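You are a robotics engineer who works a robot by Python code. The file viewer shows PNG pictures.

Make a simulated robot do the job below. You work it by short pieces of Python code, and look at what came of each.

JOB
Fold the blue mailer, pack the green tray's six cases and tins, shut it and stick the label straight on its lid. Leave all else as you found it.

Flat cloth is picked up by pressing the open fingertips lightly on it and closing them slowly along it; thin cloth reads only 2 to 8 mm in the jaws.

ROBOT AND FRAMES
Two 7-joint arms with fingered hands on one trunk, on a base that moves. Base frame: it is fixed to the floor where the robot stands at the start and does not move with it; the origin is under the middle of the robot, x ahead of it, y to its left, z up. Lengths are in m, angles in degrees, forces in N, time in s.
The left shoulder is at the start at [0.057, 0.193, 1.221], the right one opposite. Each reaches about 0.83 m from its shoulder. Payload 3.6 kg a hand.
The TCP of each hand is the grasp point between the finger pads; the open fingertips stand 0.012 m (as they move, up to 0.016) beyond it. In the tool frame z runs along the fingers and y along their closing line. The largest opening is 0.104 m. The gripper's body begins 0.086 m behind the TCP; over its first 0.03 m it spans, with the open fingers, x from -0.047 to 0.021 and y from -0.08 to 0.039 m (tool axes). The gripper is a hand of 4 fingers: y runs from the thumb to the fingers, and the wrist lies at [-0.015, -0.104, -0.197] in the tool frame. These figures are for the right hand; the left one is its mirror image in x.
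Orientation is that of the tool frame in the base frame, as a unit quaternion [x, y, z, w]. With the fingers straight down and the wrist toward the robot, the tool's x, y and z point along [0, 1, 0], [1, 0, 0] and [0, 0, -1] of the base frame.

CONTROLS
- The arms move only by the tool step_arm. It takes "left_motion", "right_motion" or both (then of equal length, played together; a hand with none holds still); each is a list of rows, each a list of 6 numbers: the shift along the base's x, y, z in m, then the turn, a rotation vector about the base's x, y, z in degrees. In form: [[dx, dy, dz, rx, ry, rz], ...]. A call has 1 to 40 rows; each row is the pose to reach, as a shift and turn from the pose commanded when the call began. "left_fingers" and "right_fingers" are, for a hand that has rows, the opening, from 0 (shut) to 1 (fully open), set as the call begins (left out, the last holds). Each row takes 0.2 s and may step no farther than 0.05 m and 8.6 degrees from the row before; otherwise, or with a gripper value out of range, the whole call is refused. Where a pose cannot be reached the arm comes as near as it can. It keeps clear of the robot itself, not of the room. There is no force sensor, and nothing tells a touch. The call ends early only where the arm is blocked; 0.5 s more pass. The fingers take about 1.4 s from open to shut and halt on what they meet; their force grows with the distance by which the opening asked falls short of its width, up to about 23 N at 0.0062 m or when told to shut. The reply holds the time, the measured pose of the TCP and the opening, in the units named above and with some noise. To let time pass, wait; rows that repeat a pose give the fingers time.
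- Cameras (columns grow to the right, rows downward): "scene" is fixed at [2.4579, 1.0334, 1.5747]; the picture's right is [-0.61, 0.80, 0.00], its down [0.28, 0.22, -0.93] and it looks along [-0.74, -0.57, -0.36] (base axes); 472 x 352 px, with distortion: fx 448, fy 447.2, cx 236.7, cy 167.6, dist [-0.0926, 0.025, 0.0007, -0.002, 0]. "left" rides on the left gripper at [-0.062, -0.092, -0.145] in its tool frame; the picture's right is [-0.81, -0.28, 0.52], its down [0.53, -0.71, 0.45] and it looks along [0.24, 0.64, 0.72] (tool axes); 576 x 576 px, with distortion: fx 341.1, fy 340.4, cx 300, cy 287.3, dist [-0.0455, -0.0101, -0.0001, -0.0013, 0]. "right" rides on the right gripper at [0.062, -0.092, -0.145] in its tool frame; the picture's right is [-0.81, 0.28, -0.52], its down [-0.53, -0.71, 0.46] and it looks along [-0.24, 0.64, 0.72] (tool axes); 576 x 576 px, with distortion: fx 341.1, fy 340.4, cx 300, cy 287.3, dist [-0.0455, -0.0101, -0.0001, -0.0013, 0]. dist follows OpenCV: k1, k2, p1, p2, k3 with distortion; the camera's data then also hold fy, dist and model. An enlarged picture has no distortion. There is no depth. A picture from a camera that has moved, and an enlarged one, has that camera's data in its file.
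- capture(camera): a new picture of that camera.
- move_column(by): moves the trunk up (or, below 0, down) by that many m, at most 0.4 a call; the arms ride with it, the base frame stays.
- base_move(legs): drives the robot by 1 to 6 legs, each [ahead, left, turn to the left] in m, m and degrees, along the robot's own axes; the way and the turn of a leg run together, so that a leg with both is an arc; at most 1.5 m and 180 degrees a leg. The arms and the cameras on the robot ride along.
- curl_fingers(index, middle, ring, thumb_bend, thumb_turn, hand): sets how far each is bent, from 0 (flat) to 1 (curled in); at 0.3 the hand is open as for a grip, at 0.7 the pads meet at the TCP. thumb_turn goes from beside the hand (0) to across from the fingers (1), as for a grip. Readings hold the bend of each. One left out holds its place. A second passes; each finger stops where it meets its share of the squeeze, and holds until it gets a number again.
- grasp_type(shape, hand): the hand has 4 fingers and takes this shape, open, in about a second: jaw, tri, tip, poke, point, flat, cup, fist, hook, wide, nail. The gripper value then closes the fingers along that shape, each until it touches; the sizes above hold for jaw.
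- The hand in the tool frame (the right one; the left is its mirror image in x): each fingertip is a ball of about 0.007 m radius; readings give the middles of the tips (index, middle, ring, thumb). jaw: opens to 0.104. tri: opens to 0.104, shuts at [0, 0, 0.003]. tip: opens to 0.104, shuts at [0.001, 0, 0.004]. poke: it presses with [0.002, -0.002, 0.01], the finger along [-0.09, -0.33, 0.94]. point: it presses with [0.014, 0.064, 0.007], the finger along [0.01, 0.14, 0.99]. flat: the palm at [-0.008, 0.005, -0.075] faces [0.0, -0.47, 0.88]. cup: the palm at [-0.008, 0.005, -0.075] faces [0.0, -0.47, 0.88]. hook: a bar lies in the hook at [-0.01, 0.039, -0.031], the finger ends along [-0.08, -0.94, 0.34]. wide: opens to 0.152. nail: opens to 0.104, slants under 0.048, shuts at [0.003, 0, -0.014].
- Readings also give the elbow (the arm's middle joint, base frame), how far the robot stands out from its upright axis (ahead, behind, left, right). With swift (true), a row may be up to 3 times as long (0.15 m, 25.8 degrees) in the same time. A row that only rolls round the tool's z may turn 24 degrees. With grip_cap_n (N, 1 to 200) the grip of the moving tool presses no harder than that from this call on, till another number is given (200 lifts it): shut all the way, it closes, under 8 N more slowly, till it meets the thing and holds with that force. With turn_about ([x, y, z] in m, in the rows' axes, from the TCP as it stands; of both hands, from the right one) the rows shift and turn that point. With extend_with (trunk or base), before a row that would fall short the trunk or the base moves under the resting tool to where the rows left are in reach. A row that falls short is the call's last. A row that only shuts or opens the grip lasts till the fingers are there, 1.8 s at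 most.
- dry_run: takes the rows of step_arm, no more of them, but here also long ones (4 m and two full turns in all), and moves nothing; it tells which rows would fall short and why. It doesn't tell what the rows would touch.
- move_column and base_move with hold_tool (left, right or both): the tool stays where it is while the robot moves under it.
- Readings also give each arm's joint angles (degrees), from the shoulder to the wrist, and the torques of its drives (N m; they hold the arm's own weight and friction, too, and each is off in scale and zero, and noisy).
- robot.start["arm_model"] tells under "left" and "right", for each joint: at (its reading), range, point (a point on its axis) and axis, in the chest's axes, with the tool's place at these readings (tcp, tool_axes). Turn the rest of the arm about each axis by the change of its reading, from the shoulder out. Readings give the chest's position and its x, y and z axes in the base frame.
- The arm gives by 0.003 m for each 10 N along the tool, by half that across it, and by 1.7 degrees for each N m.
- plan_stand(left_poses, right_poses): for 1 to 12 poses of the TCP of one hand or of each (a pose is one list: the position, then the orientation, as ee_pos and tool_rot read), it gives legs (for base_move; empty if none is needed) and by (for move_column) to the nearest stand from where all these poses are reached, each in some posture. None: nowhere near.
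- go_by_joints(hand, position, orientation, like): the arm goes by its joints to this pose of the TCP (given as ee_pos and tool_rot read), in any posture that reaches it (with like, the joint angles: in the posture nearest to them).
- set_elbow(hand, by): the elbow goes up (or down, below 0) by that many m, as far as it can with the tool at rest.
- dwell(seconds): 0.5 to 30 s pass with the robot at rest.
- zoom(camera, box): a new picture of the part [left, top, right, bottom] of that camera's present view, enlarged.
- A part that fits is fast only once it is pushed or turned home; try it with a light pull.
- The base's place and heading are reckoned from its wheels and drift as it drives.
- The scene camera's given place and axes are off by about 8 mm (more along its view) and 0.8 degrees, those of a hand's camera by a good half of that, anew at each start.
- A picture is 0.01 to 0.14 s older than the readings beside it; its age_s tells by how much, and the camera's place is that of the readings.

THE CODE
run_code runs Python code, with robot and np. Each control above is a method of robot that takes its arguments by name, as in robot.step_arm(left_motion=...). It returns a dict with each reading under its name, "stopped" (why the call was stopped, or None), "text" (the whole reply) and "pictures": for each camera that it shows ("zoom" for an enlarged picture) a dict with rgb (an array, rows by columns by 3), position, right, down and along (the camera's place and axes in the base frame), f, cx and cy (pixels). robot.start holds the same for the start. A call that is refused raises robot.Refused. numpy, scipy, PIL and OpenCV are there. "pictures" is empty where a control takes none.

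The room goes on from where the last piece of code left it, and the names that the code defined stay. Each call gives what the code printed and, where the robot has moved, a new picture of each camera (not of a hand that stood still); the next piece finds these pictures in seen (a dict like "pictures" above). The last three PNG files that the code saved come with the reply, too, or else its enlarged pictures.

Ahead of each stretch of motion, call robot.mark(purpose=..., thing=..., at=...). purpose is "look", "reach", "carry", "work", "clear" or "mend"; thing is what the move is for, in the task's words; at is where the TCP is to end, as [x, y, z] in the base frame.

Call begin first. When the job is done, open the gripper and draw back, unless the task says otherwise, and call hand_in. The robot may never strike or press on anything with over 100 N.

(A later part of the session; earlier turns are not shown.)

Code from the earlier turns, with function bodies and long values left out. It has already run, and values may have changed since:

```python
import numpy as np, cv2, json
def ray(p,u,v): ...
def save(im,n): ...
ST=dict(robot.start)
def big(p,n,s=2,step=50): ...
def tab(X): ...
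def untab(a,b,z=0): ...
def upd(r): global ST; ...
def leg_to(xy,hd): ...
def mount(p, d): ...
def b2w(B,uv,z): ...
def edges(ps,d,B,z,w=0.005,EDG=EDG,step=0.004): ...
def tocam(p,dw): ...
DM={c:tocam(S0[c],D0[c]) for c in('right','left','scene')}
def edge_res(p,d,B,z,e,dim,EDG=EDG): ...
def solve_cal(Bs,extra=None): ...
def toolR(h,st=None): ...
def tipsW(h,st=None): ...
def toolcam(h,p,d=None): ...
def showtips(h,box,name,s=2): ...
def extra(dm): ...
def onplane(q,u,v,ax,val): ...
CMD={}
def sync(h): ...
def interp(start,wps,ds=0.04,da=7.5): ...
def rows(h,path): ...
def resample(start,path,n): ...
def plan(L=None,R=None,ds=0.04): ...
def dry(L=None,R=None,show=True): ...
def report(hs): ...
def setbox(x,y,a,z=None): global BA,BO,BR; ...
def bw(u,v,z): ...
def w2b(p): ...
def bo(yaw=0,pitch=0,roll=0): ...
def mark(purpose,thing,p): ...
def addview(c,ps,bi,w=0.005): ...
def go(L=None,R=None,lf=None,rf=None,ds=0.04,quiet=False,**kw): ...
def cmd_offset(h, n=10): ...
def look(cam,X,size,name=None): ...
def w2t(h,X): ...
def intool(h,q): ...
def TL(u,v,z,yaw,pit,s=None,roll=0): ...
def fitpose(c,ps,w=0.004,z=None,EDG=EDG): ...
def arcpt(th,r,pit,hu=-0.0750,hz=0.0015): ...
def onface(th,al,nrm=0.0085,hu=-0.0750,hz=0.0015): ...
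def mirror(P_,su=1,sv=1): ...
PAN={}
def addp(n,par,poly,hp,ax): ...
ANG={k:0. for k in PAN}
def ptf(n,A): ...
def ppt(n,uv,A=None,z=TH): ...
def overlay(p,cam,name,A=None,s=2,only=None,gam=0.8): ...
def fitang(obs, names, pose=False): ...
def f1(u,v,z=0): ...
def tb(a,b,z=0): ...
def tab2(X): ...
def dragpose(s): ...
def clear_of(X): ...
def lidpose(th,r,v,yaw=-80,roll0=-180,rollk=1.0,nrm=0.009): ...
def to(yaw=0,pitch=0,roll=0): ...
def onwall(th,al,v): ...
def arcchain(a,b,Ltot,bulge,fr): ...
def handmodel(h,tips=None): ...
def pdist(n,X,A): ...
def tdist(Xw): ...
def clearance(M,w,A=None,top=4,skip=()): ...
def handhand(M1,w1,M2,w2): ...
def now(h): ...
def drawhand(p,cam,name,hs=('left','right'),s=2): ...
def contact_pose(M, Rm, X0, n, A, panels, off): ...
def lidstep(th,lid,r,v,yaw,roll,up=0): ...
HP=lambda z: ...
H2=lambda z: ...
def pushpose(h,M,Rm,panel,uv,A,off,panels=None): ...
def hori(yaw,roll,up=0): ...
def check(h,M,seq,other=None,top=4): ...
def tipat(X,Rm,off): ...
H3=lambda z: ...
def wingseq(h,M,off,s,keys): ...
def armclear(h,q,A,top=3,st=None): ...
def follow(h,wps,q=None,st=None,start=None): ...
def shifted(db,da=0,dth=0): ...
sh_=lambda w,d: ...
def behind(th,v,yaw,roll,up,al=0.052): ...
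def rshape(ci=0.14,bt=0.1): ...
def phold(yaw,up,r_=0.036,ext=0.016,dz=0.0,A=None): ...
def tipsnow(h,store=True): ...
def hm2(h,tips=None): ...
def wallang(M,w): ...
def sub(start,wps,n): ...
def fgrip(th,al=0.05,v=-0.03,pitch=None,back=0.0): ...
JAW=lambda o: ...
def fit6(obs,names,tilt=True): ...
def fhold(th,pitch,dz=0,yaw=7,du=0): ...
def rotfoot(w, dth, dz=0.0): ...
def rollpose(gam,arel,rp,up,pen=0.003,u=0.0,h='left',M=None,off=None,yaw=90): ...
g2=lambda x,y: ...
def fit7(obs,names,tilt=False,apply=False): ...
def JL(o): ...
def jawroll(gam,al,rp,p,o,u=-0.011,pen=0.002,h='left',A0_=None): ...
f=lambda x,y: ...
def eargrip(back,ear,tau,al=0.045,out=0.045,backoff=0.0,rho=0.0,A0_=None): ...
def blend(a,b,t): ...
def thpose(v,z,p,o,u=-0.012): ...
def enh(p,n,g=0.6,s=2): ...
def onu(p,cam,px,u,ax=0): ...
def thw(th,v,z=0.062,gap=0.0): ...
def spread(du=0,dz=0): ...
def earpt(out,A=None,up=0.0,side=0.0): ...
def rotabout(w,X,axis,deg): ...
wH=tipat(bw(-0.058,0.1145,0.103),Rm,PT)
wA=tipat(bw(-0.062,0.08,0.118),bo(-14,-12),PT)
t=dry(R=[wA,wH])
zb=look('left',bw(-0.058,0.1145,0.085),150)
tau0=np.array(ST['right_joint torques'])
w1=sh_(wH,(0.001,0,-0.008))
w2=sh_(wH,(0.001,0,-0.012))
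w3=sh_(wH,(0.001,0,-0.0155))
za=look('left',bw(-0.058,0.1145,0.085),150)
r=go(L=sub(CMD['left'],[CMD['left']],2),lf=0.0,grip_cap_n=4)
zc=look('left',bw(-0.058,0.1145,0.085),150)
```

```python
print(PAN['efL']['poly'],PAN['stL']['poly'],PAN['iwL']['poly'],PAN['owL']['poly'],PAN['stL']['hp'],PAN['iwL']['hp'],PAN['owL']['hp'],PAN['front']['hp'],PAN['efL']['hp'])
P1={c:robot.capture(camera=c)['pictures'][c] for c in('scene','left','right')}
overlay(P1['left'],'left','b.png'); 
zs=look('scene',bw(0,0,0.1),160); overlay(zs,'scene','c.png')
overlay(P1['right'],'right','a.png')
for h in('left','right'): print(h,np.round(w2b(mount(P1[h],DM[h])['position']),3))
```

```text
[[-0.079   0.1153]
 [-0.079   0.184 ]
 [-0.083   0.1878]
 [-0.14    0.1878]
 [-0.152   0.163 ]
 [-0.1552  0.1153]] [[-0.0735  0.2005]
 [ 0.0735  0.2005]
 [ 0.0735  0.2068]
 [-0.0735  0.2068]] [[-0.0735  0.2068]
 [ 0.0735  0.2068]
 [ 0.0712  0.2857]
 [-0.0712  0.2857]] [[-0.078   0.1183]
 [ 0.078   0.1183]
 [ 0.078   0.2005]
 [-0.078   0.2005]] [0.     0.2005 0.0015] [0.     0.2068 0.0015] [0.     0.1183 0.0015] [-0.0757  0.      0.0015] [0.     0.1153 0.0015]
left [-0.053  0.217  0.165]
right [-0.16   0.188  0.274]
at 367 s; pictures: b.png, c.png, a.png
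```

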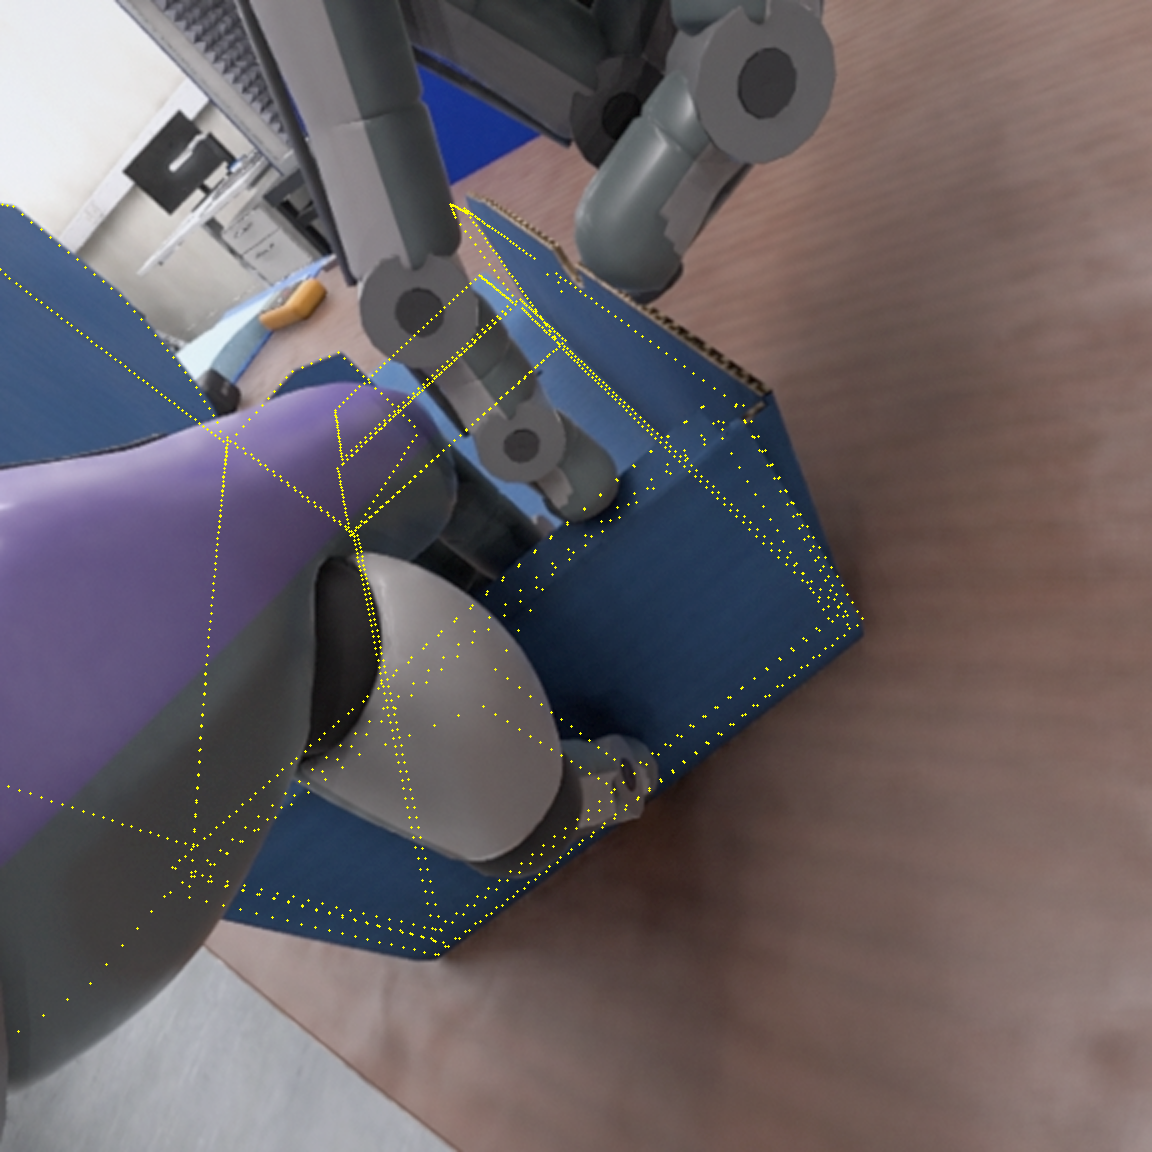

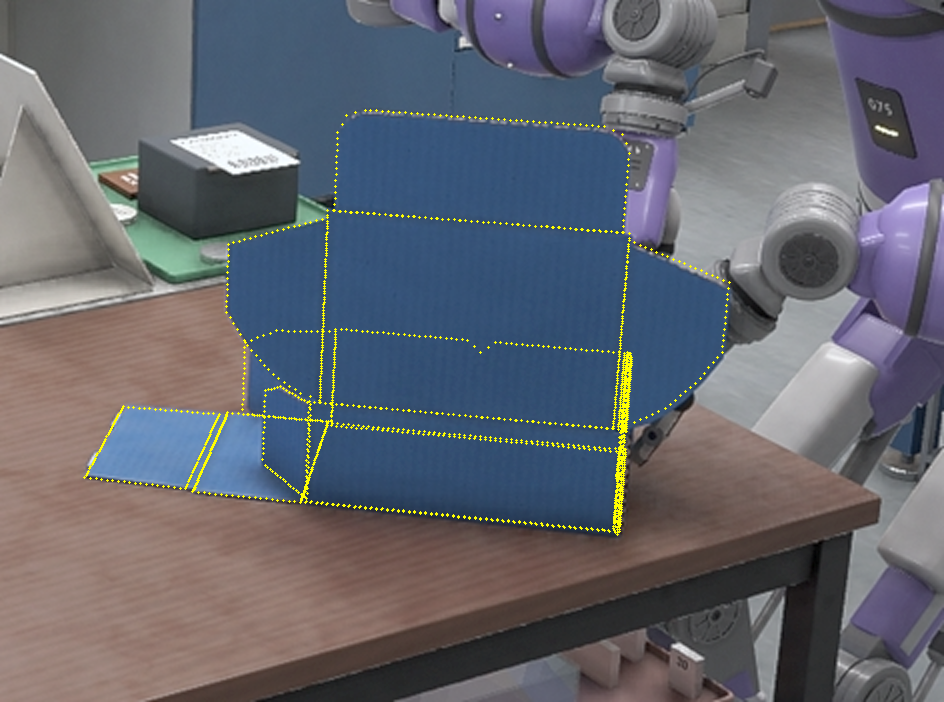

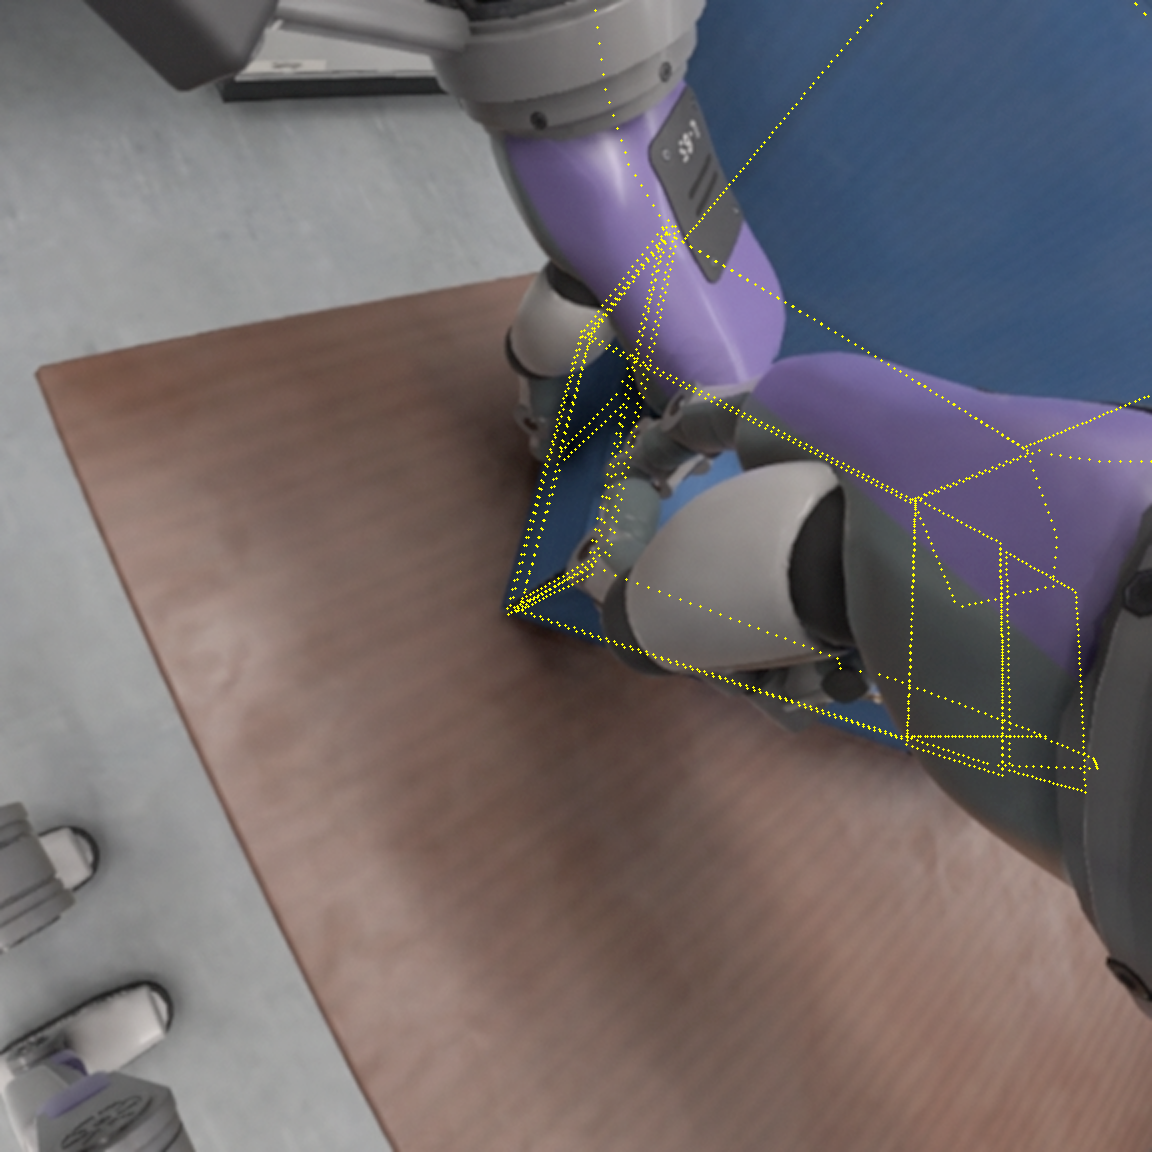

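```python
zl=look('left',bw(-0.072,0.116,0.084),60); enh(zl,'a.png',0.5)
zr=look('right',bw(-0.072,0.116,0.075),70); enh(zr,'b.png',0.5)
zs=look('scene',bw(0.07,0.116,0.06),40); enh(zs,'c.png',0.6)
```

```text
at 367 s; pictures: a.png, b.png, c.png
```

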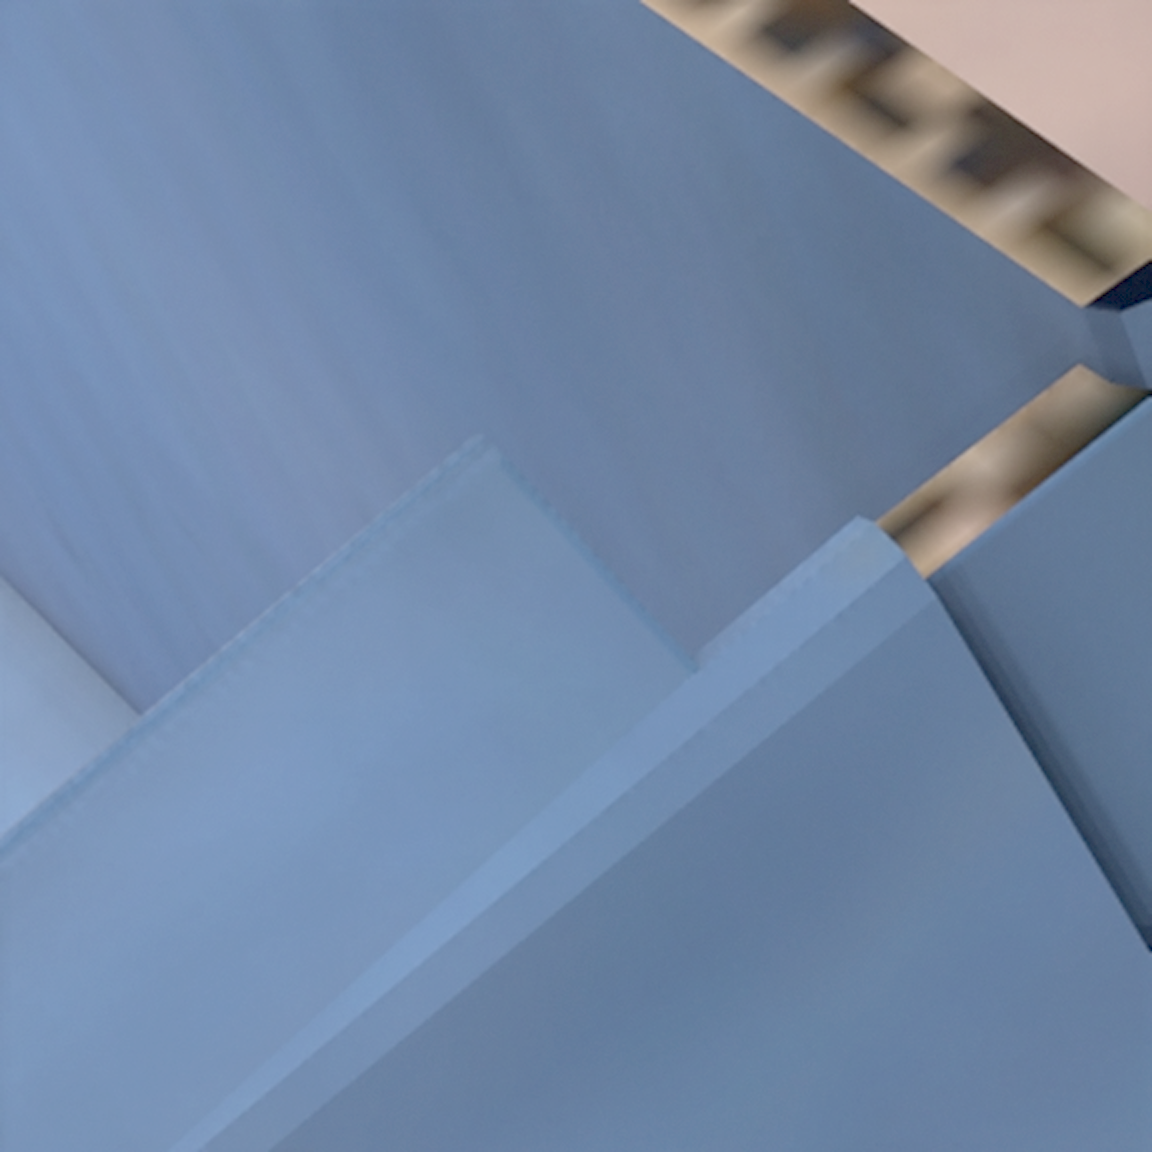

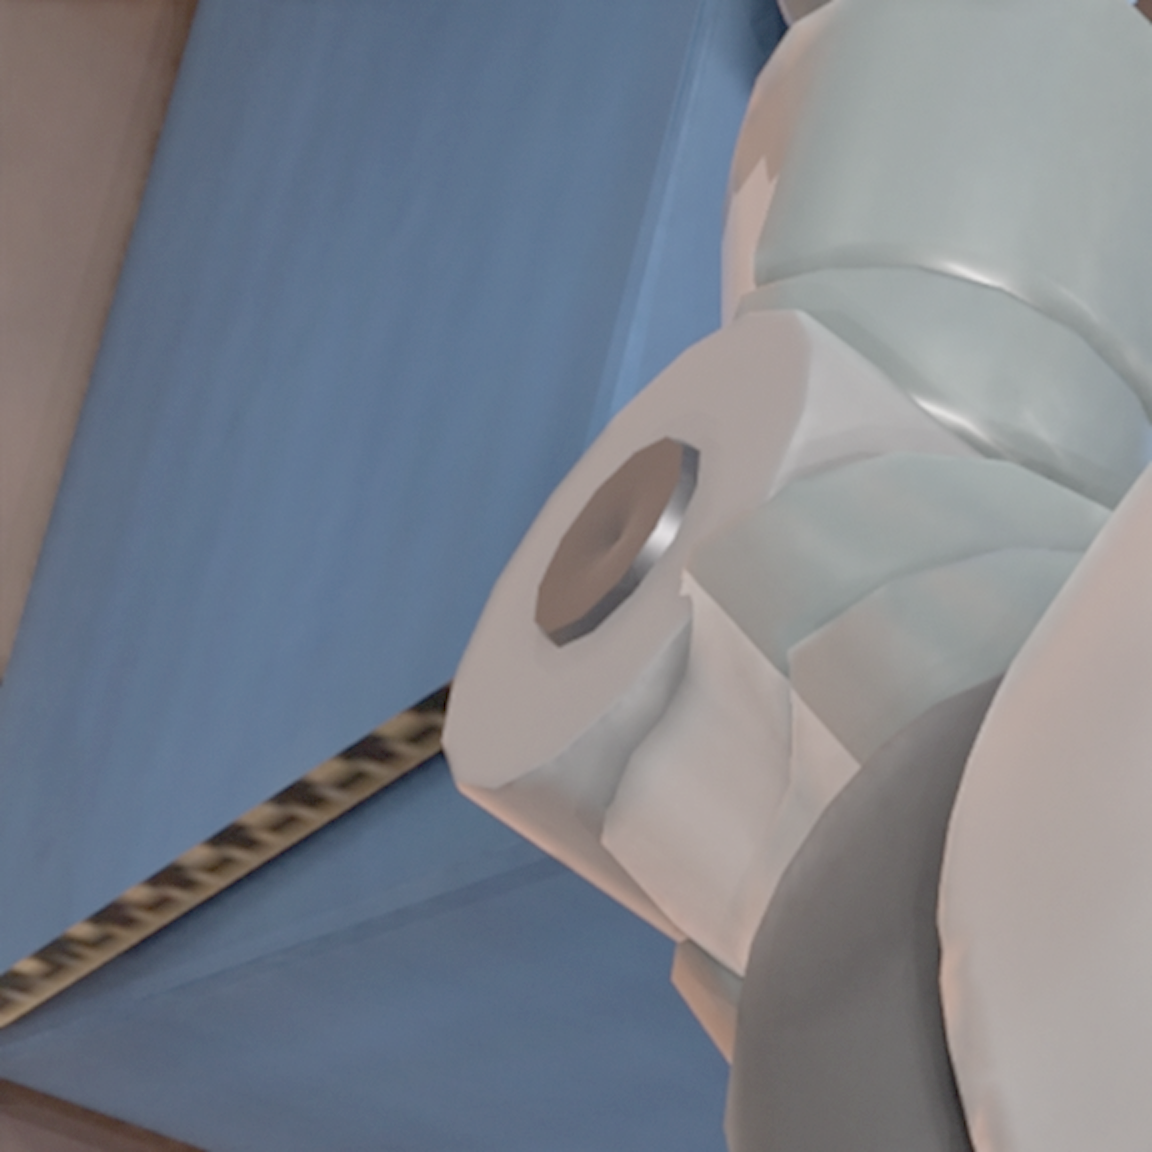

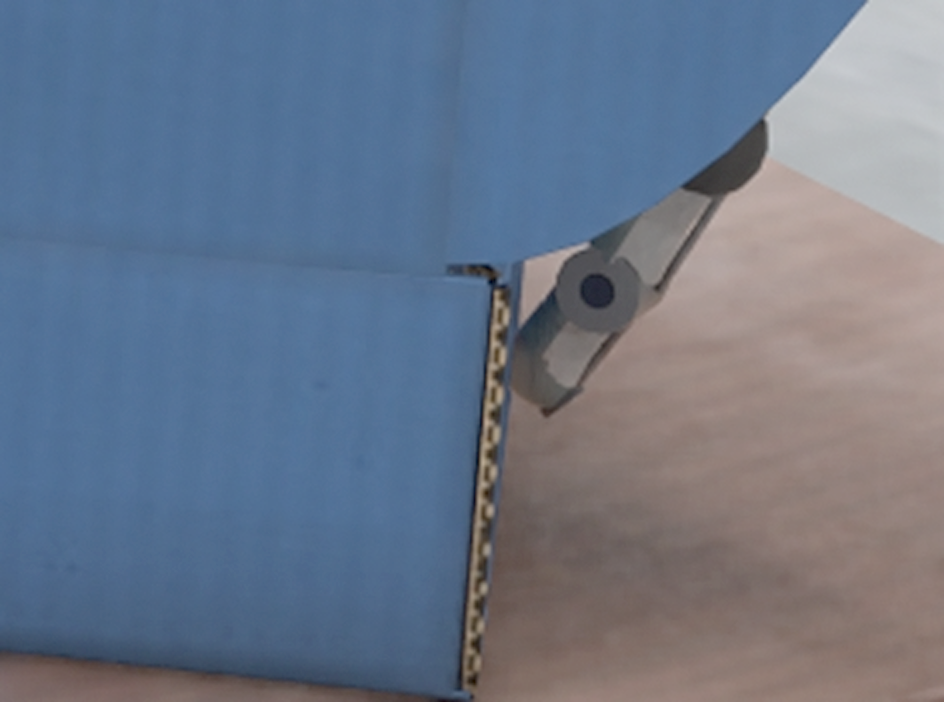

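```python
def linedir(p,cam,a,b,ax=0):
    o,d1=ray(mount(p,DM[cam]),*f(*a)); _,d2=ray(mount(p,DM[cam]),*f(*b)); n=BR.T@np.cross(d1,d2); e=np.zeros(3); e[ax]=1
    d=np.cross(n,e); d/=np.linalg.norm(d); return d*np.sign(d@(BR.T@(d2-d1)))
for nm,a,b in [('strip end',(695,665),(500,455)),('front top',(1085,305),(640,0)),('outer wall end',(1152,955),(935,595))]:
    d=linedir(zl,'left',a,b); print(nm,np.round(d,3),round(np.degrees(np.arctan2(d[2],-d[1])),1))
for nm,px,u in [('ow top outer',(935,595),-0.078),('bevel top',(860,517),-0.078),('strip outer',(695,665),-0.0735),('strip inner',(500,455),-0.0735),('strip inner2',(480,435),-0.0735)]:
    print(nm,np.round(onu(zl,'left',f(*px),u),4), np.round(onu(zl,'left',f(*px),0.084,2),4))
print(np.round(onu(zl,'left',f(1085,305),0.1153,1),4))
```

```text
strip end [-0.    -0.846  0.533] 32.2
front top [-0.   -1.    0.01] 0.6
outer wall end [-0.    -0.019  1.   ] 88.9
ow top outer [-0.078   0.1154  0.0777] [-0.0762  0.1228  0.084 ]
bevel top [-0.078   0.1134  0.0789] [-0.0765  0.1197  0.084 ]
strip outer [-0.0735  0.1141  0.0792] [-0.0724  0.1198  0.084 ]
strip inner [-0.0735  0.1088  0.0825] [-0.0731  0.1108  0.084 ]
strip inner2 [-0.0735  0.1082  0.0828] [-0.0732  0.1098  0.084 ]
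[-0.0834  0.1153  0.0808]
at 367 s; pictures: none, as the robot has not moved
```

```python
PT=np.array([0.0143,0.0605,0.002])
ANG['front']=82.5
def pt(u,v,z,yaw=-14,p=-16): return tipat(bw(u,v,z),bo(yaw,p),PT)
for p_ in(-16,-10,-4):
    W=[pt(-0.062,0.1145,0.102,p=-16),pt(-0.098,0.105,0.097,p=(p_-16)/2),pt(-0.103,0.10,0.074,p=p_),pt(-0.0845,0.10,0.072,p=p_)]
    print(p_,dry(R=W,show=False)[:150]); print([ (np.round(q,0).tolist(),round(e,4)) for q,e,a in follow('right',W)][-2:])
MR=hm2('right',np.array(ST['right_fingertips'])); 
for w in W: print(clearance(MR,w))
```

```text
-16 every row is in reach
[([109.0, 24.0, -92.0, 128.0, 57.0, -85.0, 72.0], np.float64(0.0001)), ([109.0, 21.0, -92.0, 124.0, 57.0, -84.0, 70.0], np.float64(0.0001))]
-10 every row is in reach
[([107.0, 26.0, -94.0, 133.0, 47.0, -84.0, 75.0], np.float64(0.0003)), ([108.0, 23.0, -94.0, 129.0, 48.0, -83.0, 74.0], np.float64(0.0001))]
-4 every row is in reach
[([105.0, 28.0, -97.0, 137.0, 37.0, -83.0, 78.0], np.float64(0.0002)), ([105.0, 25.0, -96.0, 133.0, 38.0, -82.0, 77.0], np.float64(0.0001))]
[(10.0, 'stL', 'indexT'), (11.3, 'iwL', 'indexT'), (14.2, 'owL', 'indexT'), (15.3, 'efL', 'indexT')]
[(11.1, 'front', 'indexT'), (15.2, 'stL', 'indexT'), (15.4, 'iwL', 'indexT'), (15.7, 'efL', 'indexT')]
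[(-1.0, 'front', 'index7'), (10.0, 'efL', 'indexT'), (13.9, 'iwL', 'index7'), (14.6, 'stL', 'index7')]
[(0.3, 'front', 'indexT'), (4.0, 'iwL', 'index7'), (5.0, 'stL', 'index7'), (7.2, 'efL', 'indexT')]
at 367 s; pictures: scene
```

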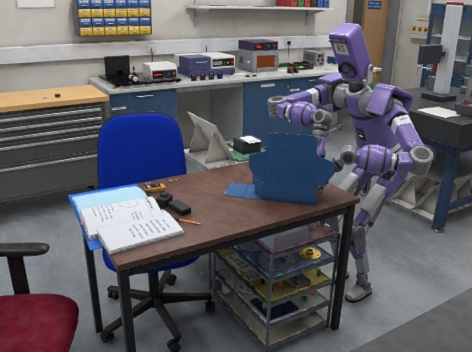

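```python
W=[pt(-0.064,0.1145,0.102,p=-16),pt(-0.097,0.105,0.098,p=-12),pt(-0.101,0.10,0.078,p=-8),pt(-0.094,0.10,0.072,p=-8),pt(-0.088,0.10,0.072,p=-8),pt(-0.0835,0.10,0.072,p=-8)]
mark('mend','front wall of the blue mailer',W[-1][0])
go(R=W); report(['left'])
print(np.round(w2b(tipsW('right')),4)[0])
zl2=look('left',bw(-0.072,0.116,0.084),120); enh(zl2,'a.png',0.5)
```

```text
right t 368.7 box [-0.1449  0.0998  0.0815] err mm [-0.1 -0.7 -0.9] deg [-0.1 -0.1 -0. ] open 0.096 bend [0.32, 1.0, 1.0, 0.98, 0.88]
   q [106.3, 24.3, -95.1, 130.1, 44.0, -81.9, 74.5] tau [13.92, -0.73, 7.14, 0.86, -1.1, 0.46, 0.02]
   tips [[0.0131, 0.0588, 0.0009], [-0.0096, -0.0065, -0.0582], [-0.0246, -0.0101, -0.0616], [0.0168, 0.0312, -0.0262]]
left t 368.7 box [-0.0113  0.1157  0.0334] err mm [2.6 0.5 0.4] deg [-0.  -0.2  0.1] open 0.0101 bend [0.67, 0.69, 0.7, 0.66, 1.0]
   q [52.8, 59.1, -39.9, 121.0, -117.1, 50.9, 172.4] tau [6.69, 6.02, 5.38, 3.83, 0.55, -0.56, 0.07]
   tips [[-0.0056, 0.0103, 0.0037], [0.0115, 0.0095, 0.0038], [0.0274, 0.0088, -0.0004], [0.0009, -0.0113, 0.0018]]
[-0.0854  0.0984  0.0726]
at 369 s; pictures: scene, right, a.png
```

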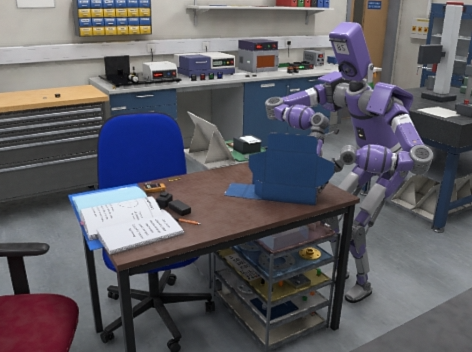

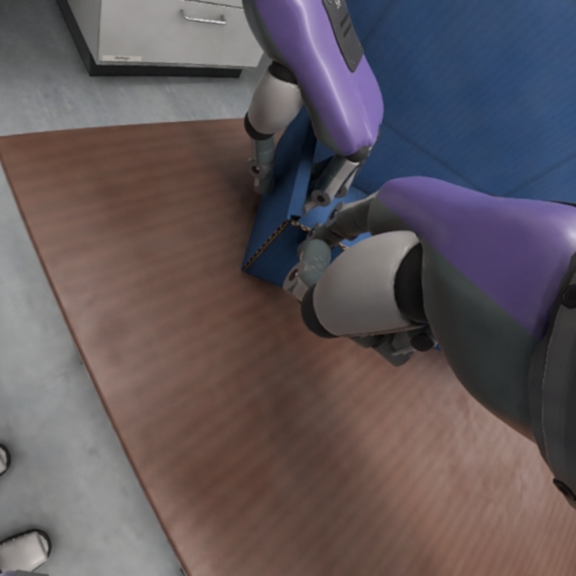

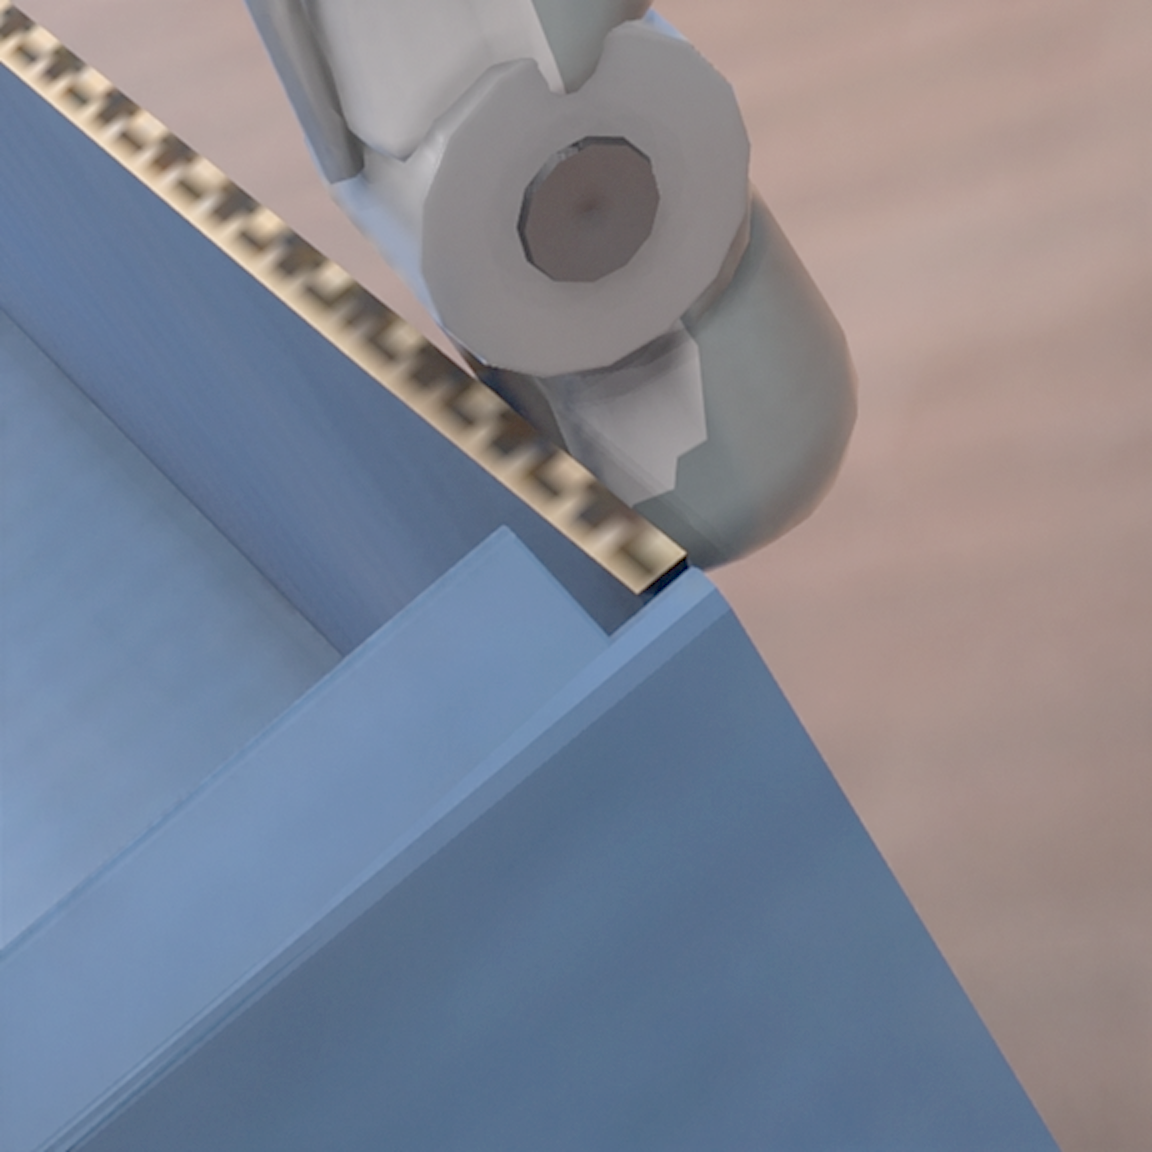

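```python
ANG['front']=89.5
zr2=look('right',bw(-0.04,0.113,0.07),130); enh(zr2,'a.png',0.5)
print(np.round(w2b(mount(zr2,DM['right'])['position']),3))
ML0=hm2('left',np.array(ST['left_fingertips']))
for dz in(0,-0.006,-0.012,-0.016,-0.02): 
    w=sh_(CMD['left'],(0,0,dz)); nm,Pp,r=ML0; X=w2b(Pp@w[1].T+w[0]); d=pdist('stL',X,ANG)-r; i=np.argsort(d)[:3]; print(dz,[(nm[k],round(d[k]*1000,1)) for k in i], round((X[:,2]-r).min(),4))
```

```text
[-0.208  0.176  0.239]
0 [('palm', np.float64(13.8)), ('palm', np.float64(15.0)), ('palm', np.float64(16.7))] 0.0231
-0.006 [('palm', np.float64(8.2)), ('palm', np.float64(9.7)), ('palm', np.float64(11.7))] 0.0171
-0.012 [('palm', np.float64(2.8)), ('palm', np.float64(4.8)), ('palm', np.float64(7.2))] 0.0111
-0.016 [('palm', np.float64(-0.5)), ('palm', np.float64(1.9)), ('palm', np.float64(3.5))] 0.0071
-0.02 [('palm', np.float64(-3.4)), ('palm', np.float64(-0.5)), ('palm', np.float64(-0.5))] 0.0031
at 369 s; pictures: a.png
```

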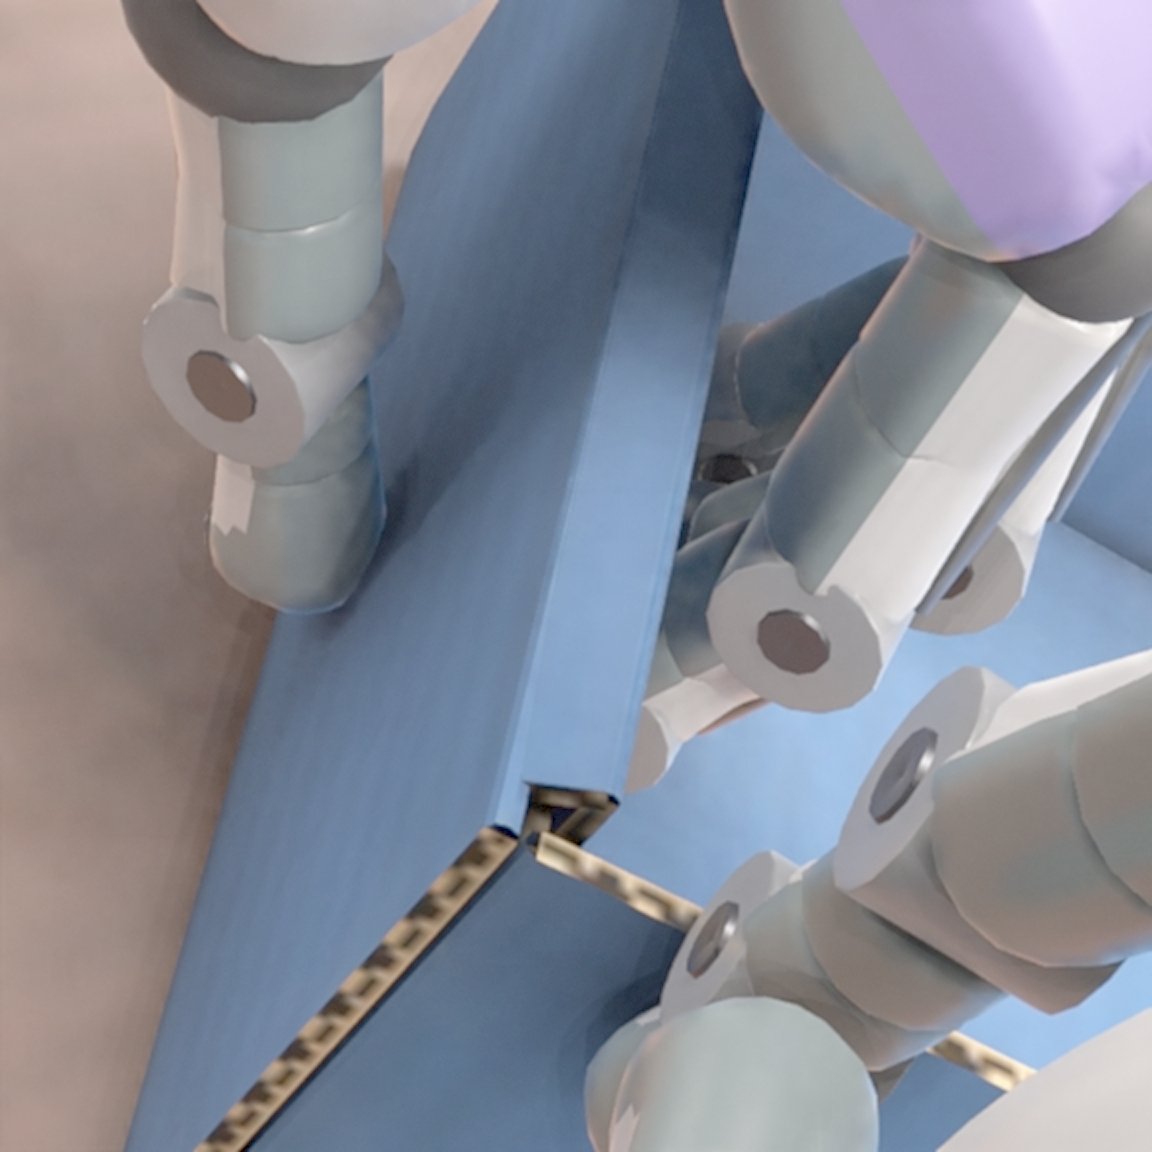

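```python
L0=CMD['left']; tl0=np.array(ST['left_joint torques'])
wd=sh_(L0,(0.001,0,-0.011))
mark('work','left inner wall of the blue mailer',wd[0])
r=go(L=sub(L0,[L0],1)+sub(L0,[wd],3),lf=0.0,grip_cap_n=10)
print(np.round(np.array(ST['left_joint torques'])-tl0,2))
zr3=look('right',bw(-0.04,0.113,0.07),130); enh(zr3,'a.png',0.5)
```

```text
left t 369.9 box [-0.0114  0.116   0.0304] err mm [1.6 0.9 8.4] deg [-0.5 -0.1  0.1] open 0.0082 bend [0.68, 0.7, 0.7, 0.67, 1.0]
   q [52.3, 58.9, -39.9, 120.3, -117.2, 50.0, 171.6] tau [2.45, 7.37, 2.1, 0.47, -0.13, 0.46, -0.1]
   tips [[-0.0061, 0.0099, 0.0033], [0.0101, 0.0081, 0.0021], [0.0279, 0.0071, -0.0005], [-0.0002, -0.0106, 0.0025]]
[-4.24  1.35 -3.28 -3.36 -0.68  1.02 -0.17]
at 370 s; pictures: scene, left, a.png
```

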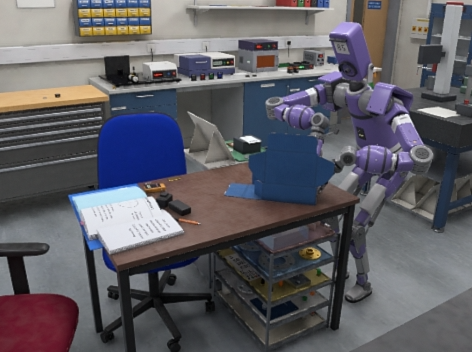

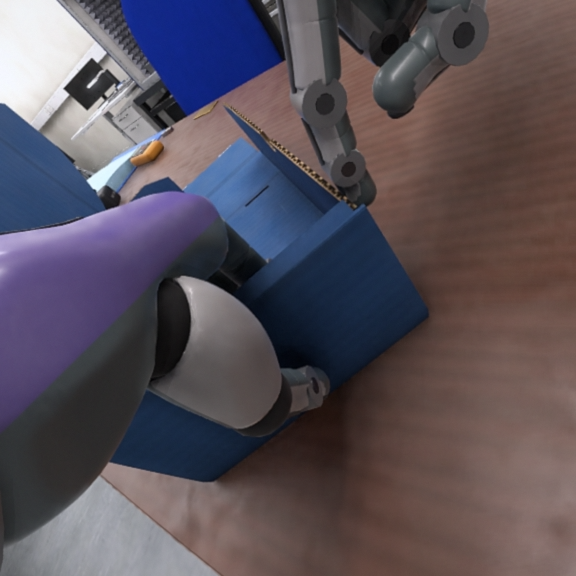

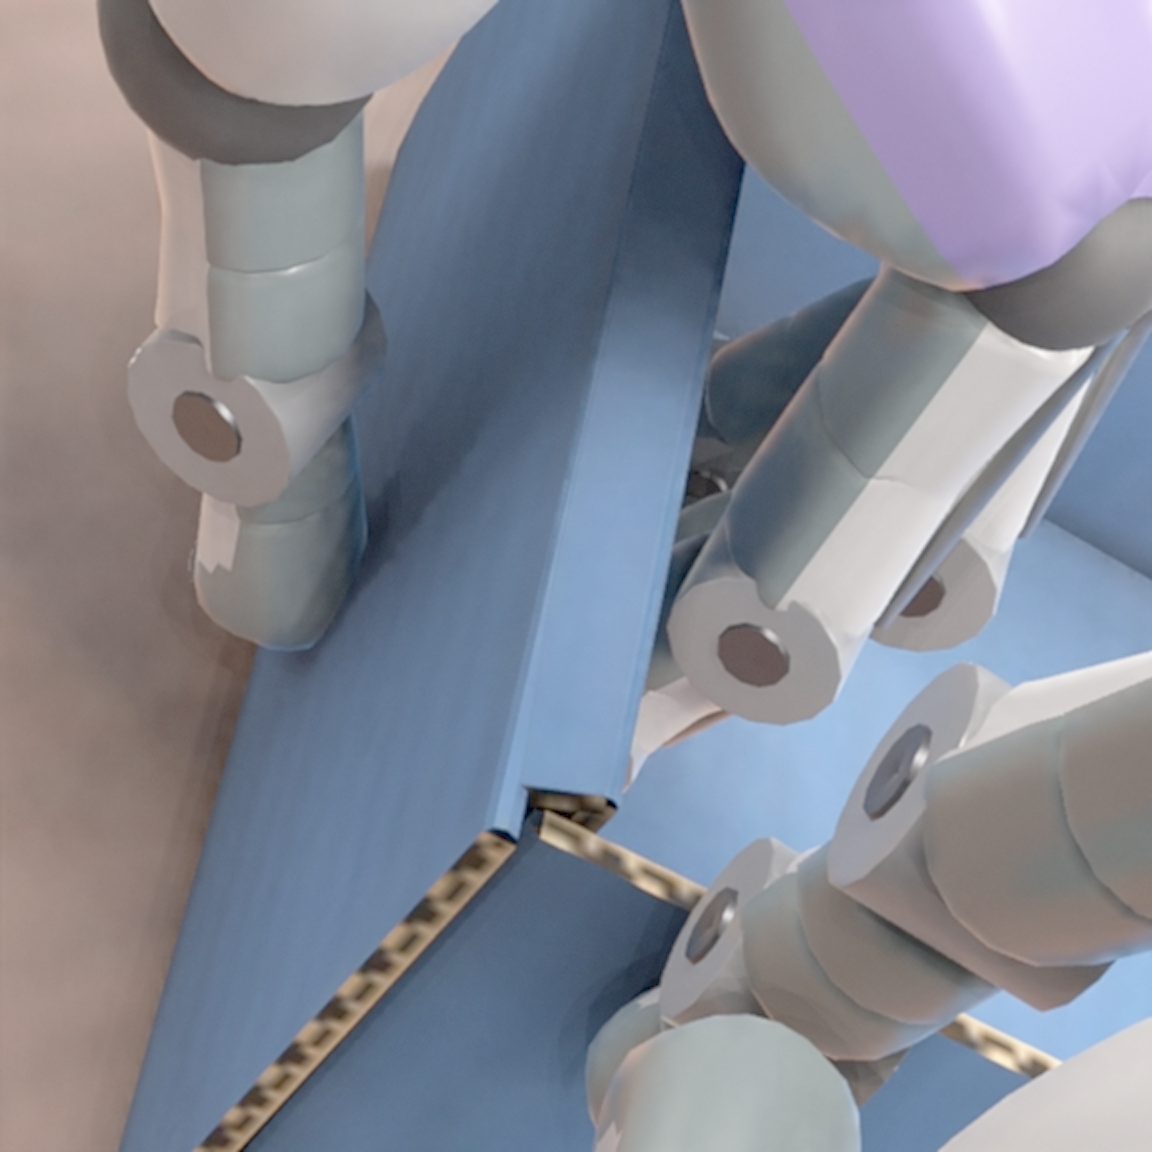

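```python
print(np.round(w2b(tipsW('left')),4))
for nm,a,b in [('strip end',(527,788),(605,795)),('front top',(545,812),(1060,1070)),('outer wall end',(195,1152),(490,832))]:
    d=linedir(zr3,'right',a,b); print(nm,np.round(d,3),round(np.degrees(np.arctan2(d[2],-d[1])),1))
for nm,a,b in [('strip end',(527,783),(605,790)),('inner end',(618,803),(580,845)),('outer wall end',(195,1152),(487,828))]:
    d=linedir(zr2,'right',a,b); print(nm,np.round(d,3),round(np.degrees(np.arctan2(d[2],-d[1])),1))
zr4=look('right',bw(-0.0735,0.114,0.083),40); enh(zr4,'a.png',0.5)
zl4=look('left',bw(-0.0406,-0.112,0.003),90); enh(zl4,'b.png',0.6)
zs=look('scene',bw(0.0,-0.27,0.0),40); enh(zs,'c.png',0.8)
```

```text
[[-0.0192  0.1071  0.028 ]
 [-0.0029  0.1061  0.0291]
 [ 0.0148  0.1041  0.0316]
 [-0.0097  0.1262  0.0269]]
strip end [ 0.    -0.855  0.518] 31.2
front top [ 0.    -1.    -0.027] -1.6
outer wall end [ 0.    -0.012  1.   ] 89.3
strip end [ 0.    -0.856  0.518] 31.2
inner end [ 0.    -0.014 -1.   ] -89.2
outer wall end [ 0.    -0.008  1.   ] 89.5
at 370 s; pictures: a.png, b.png, c.png
```

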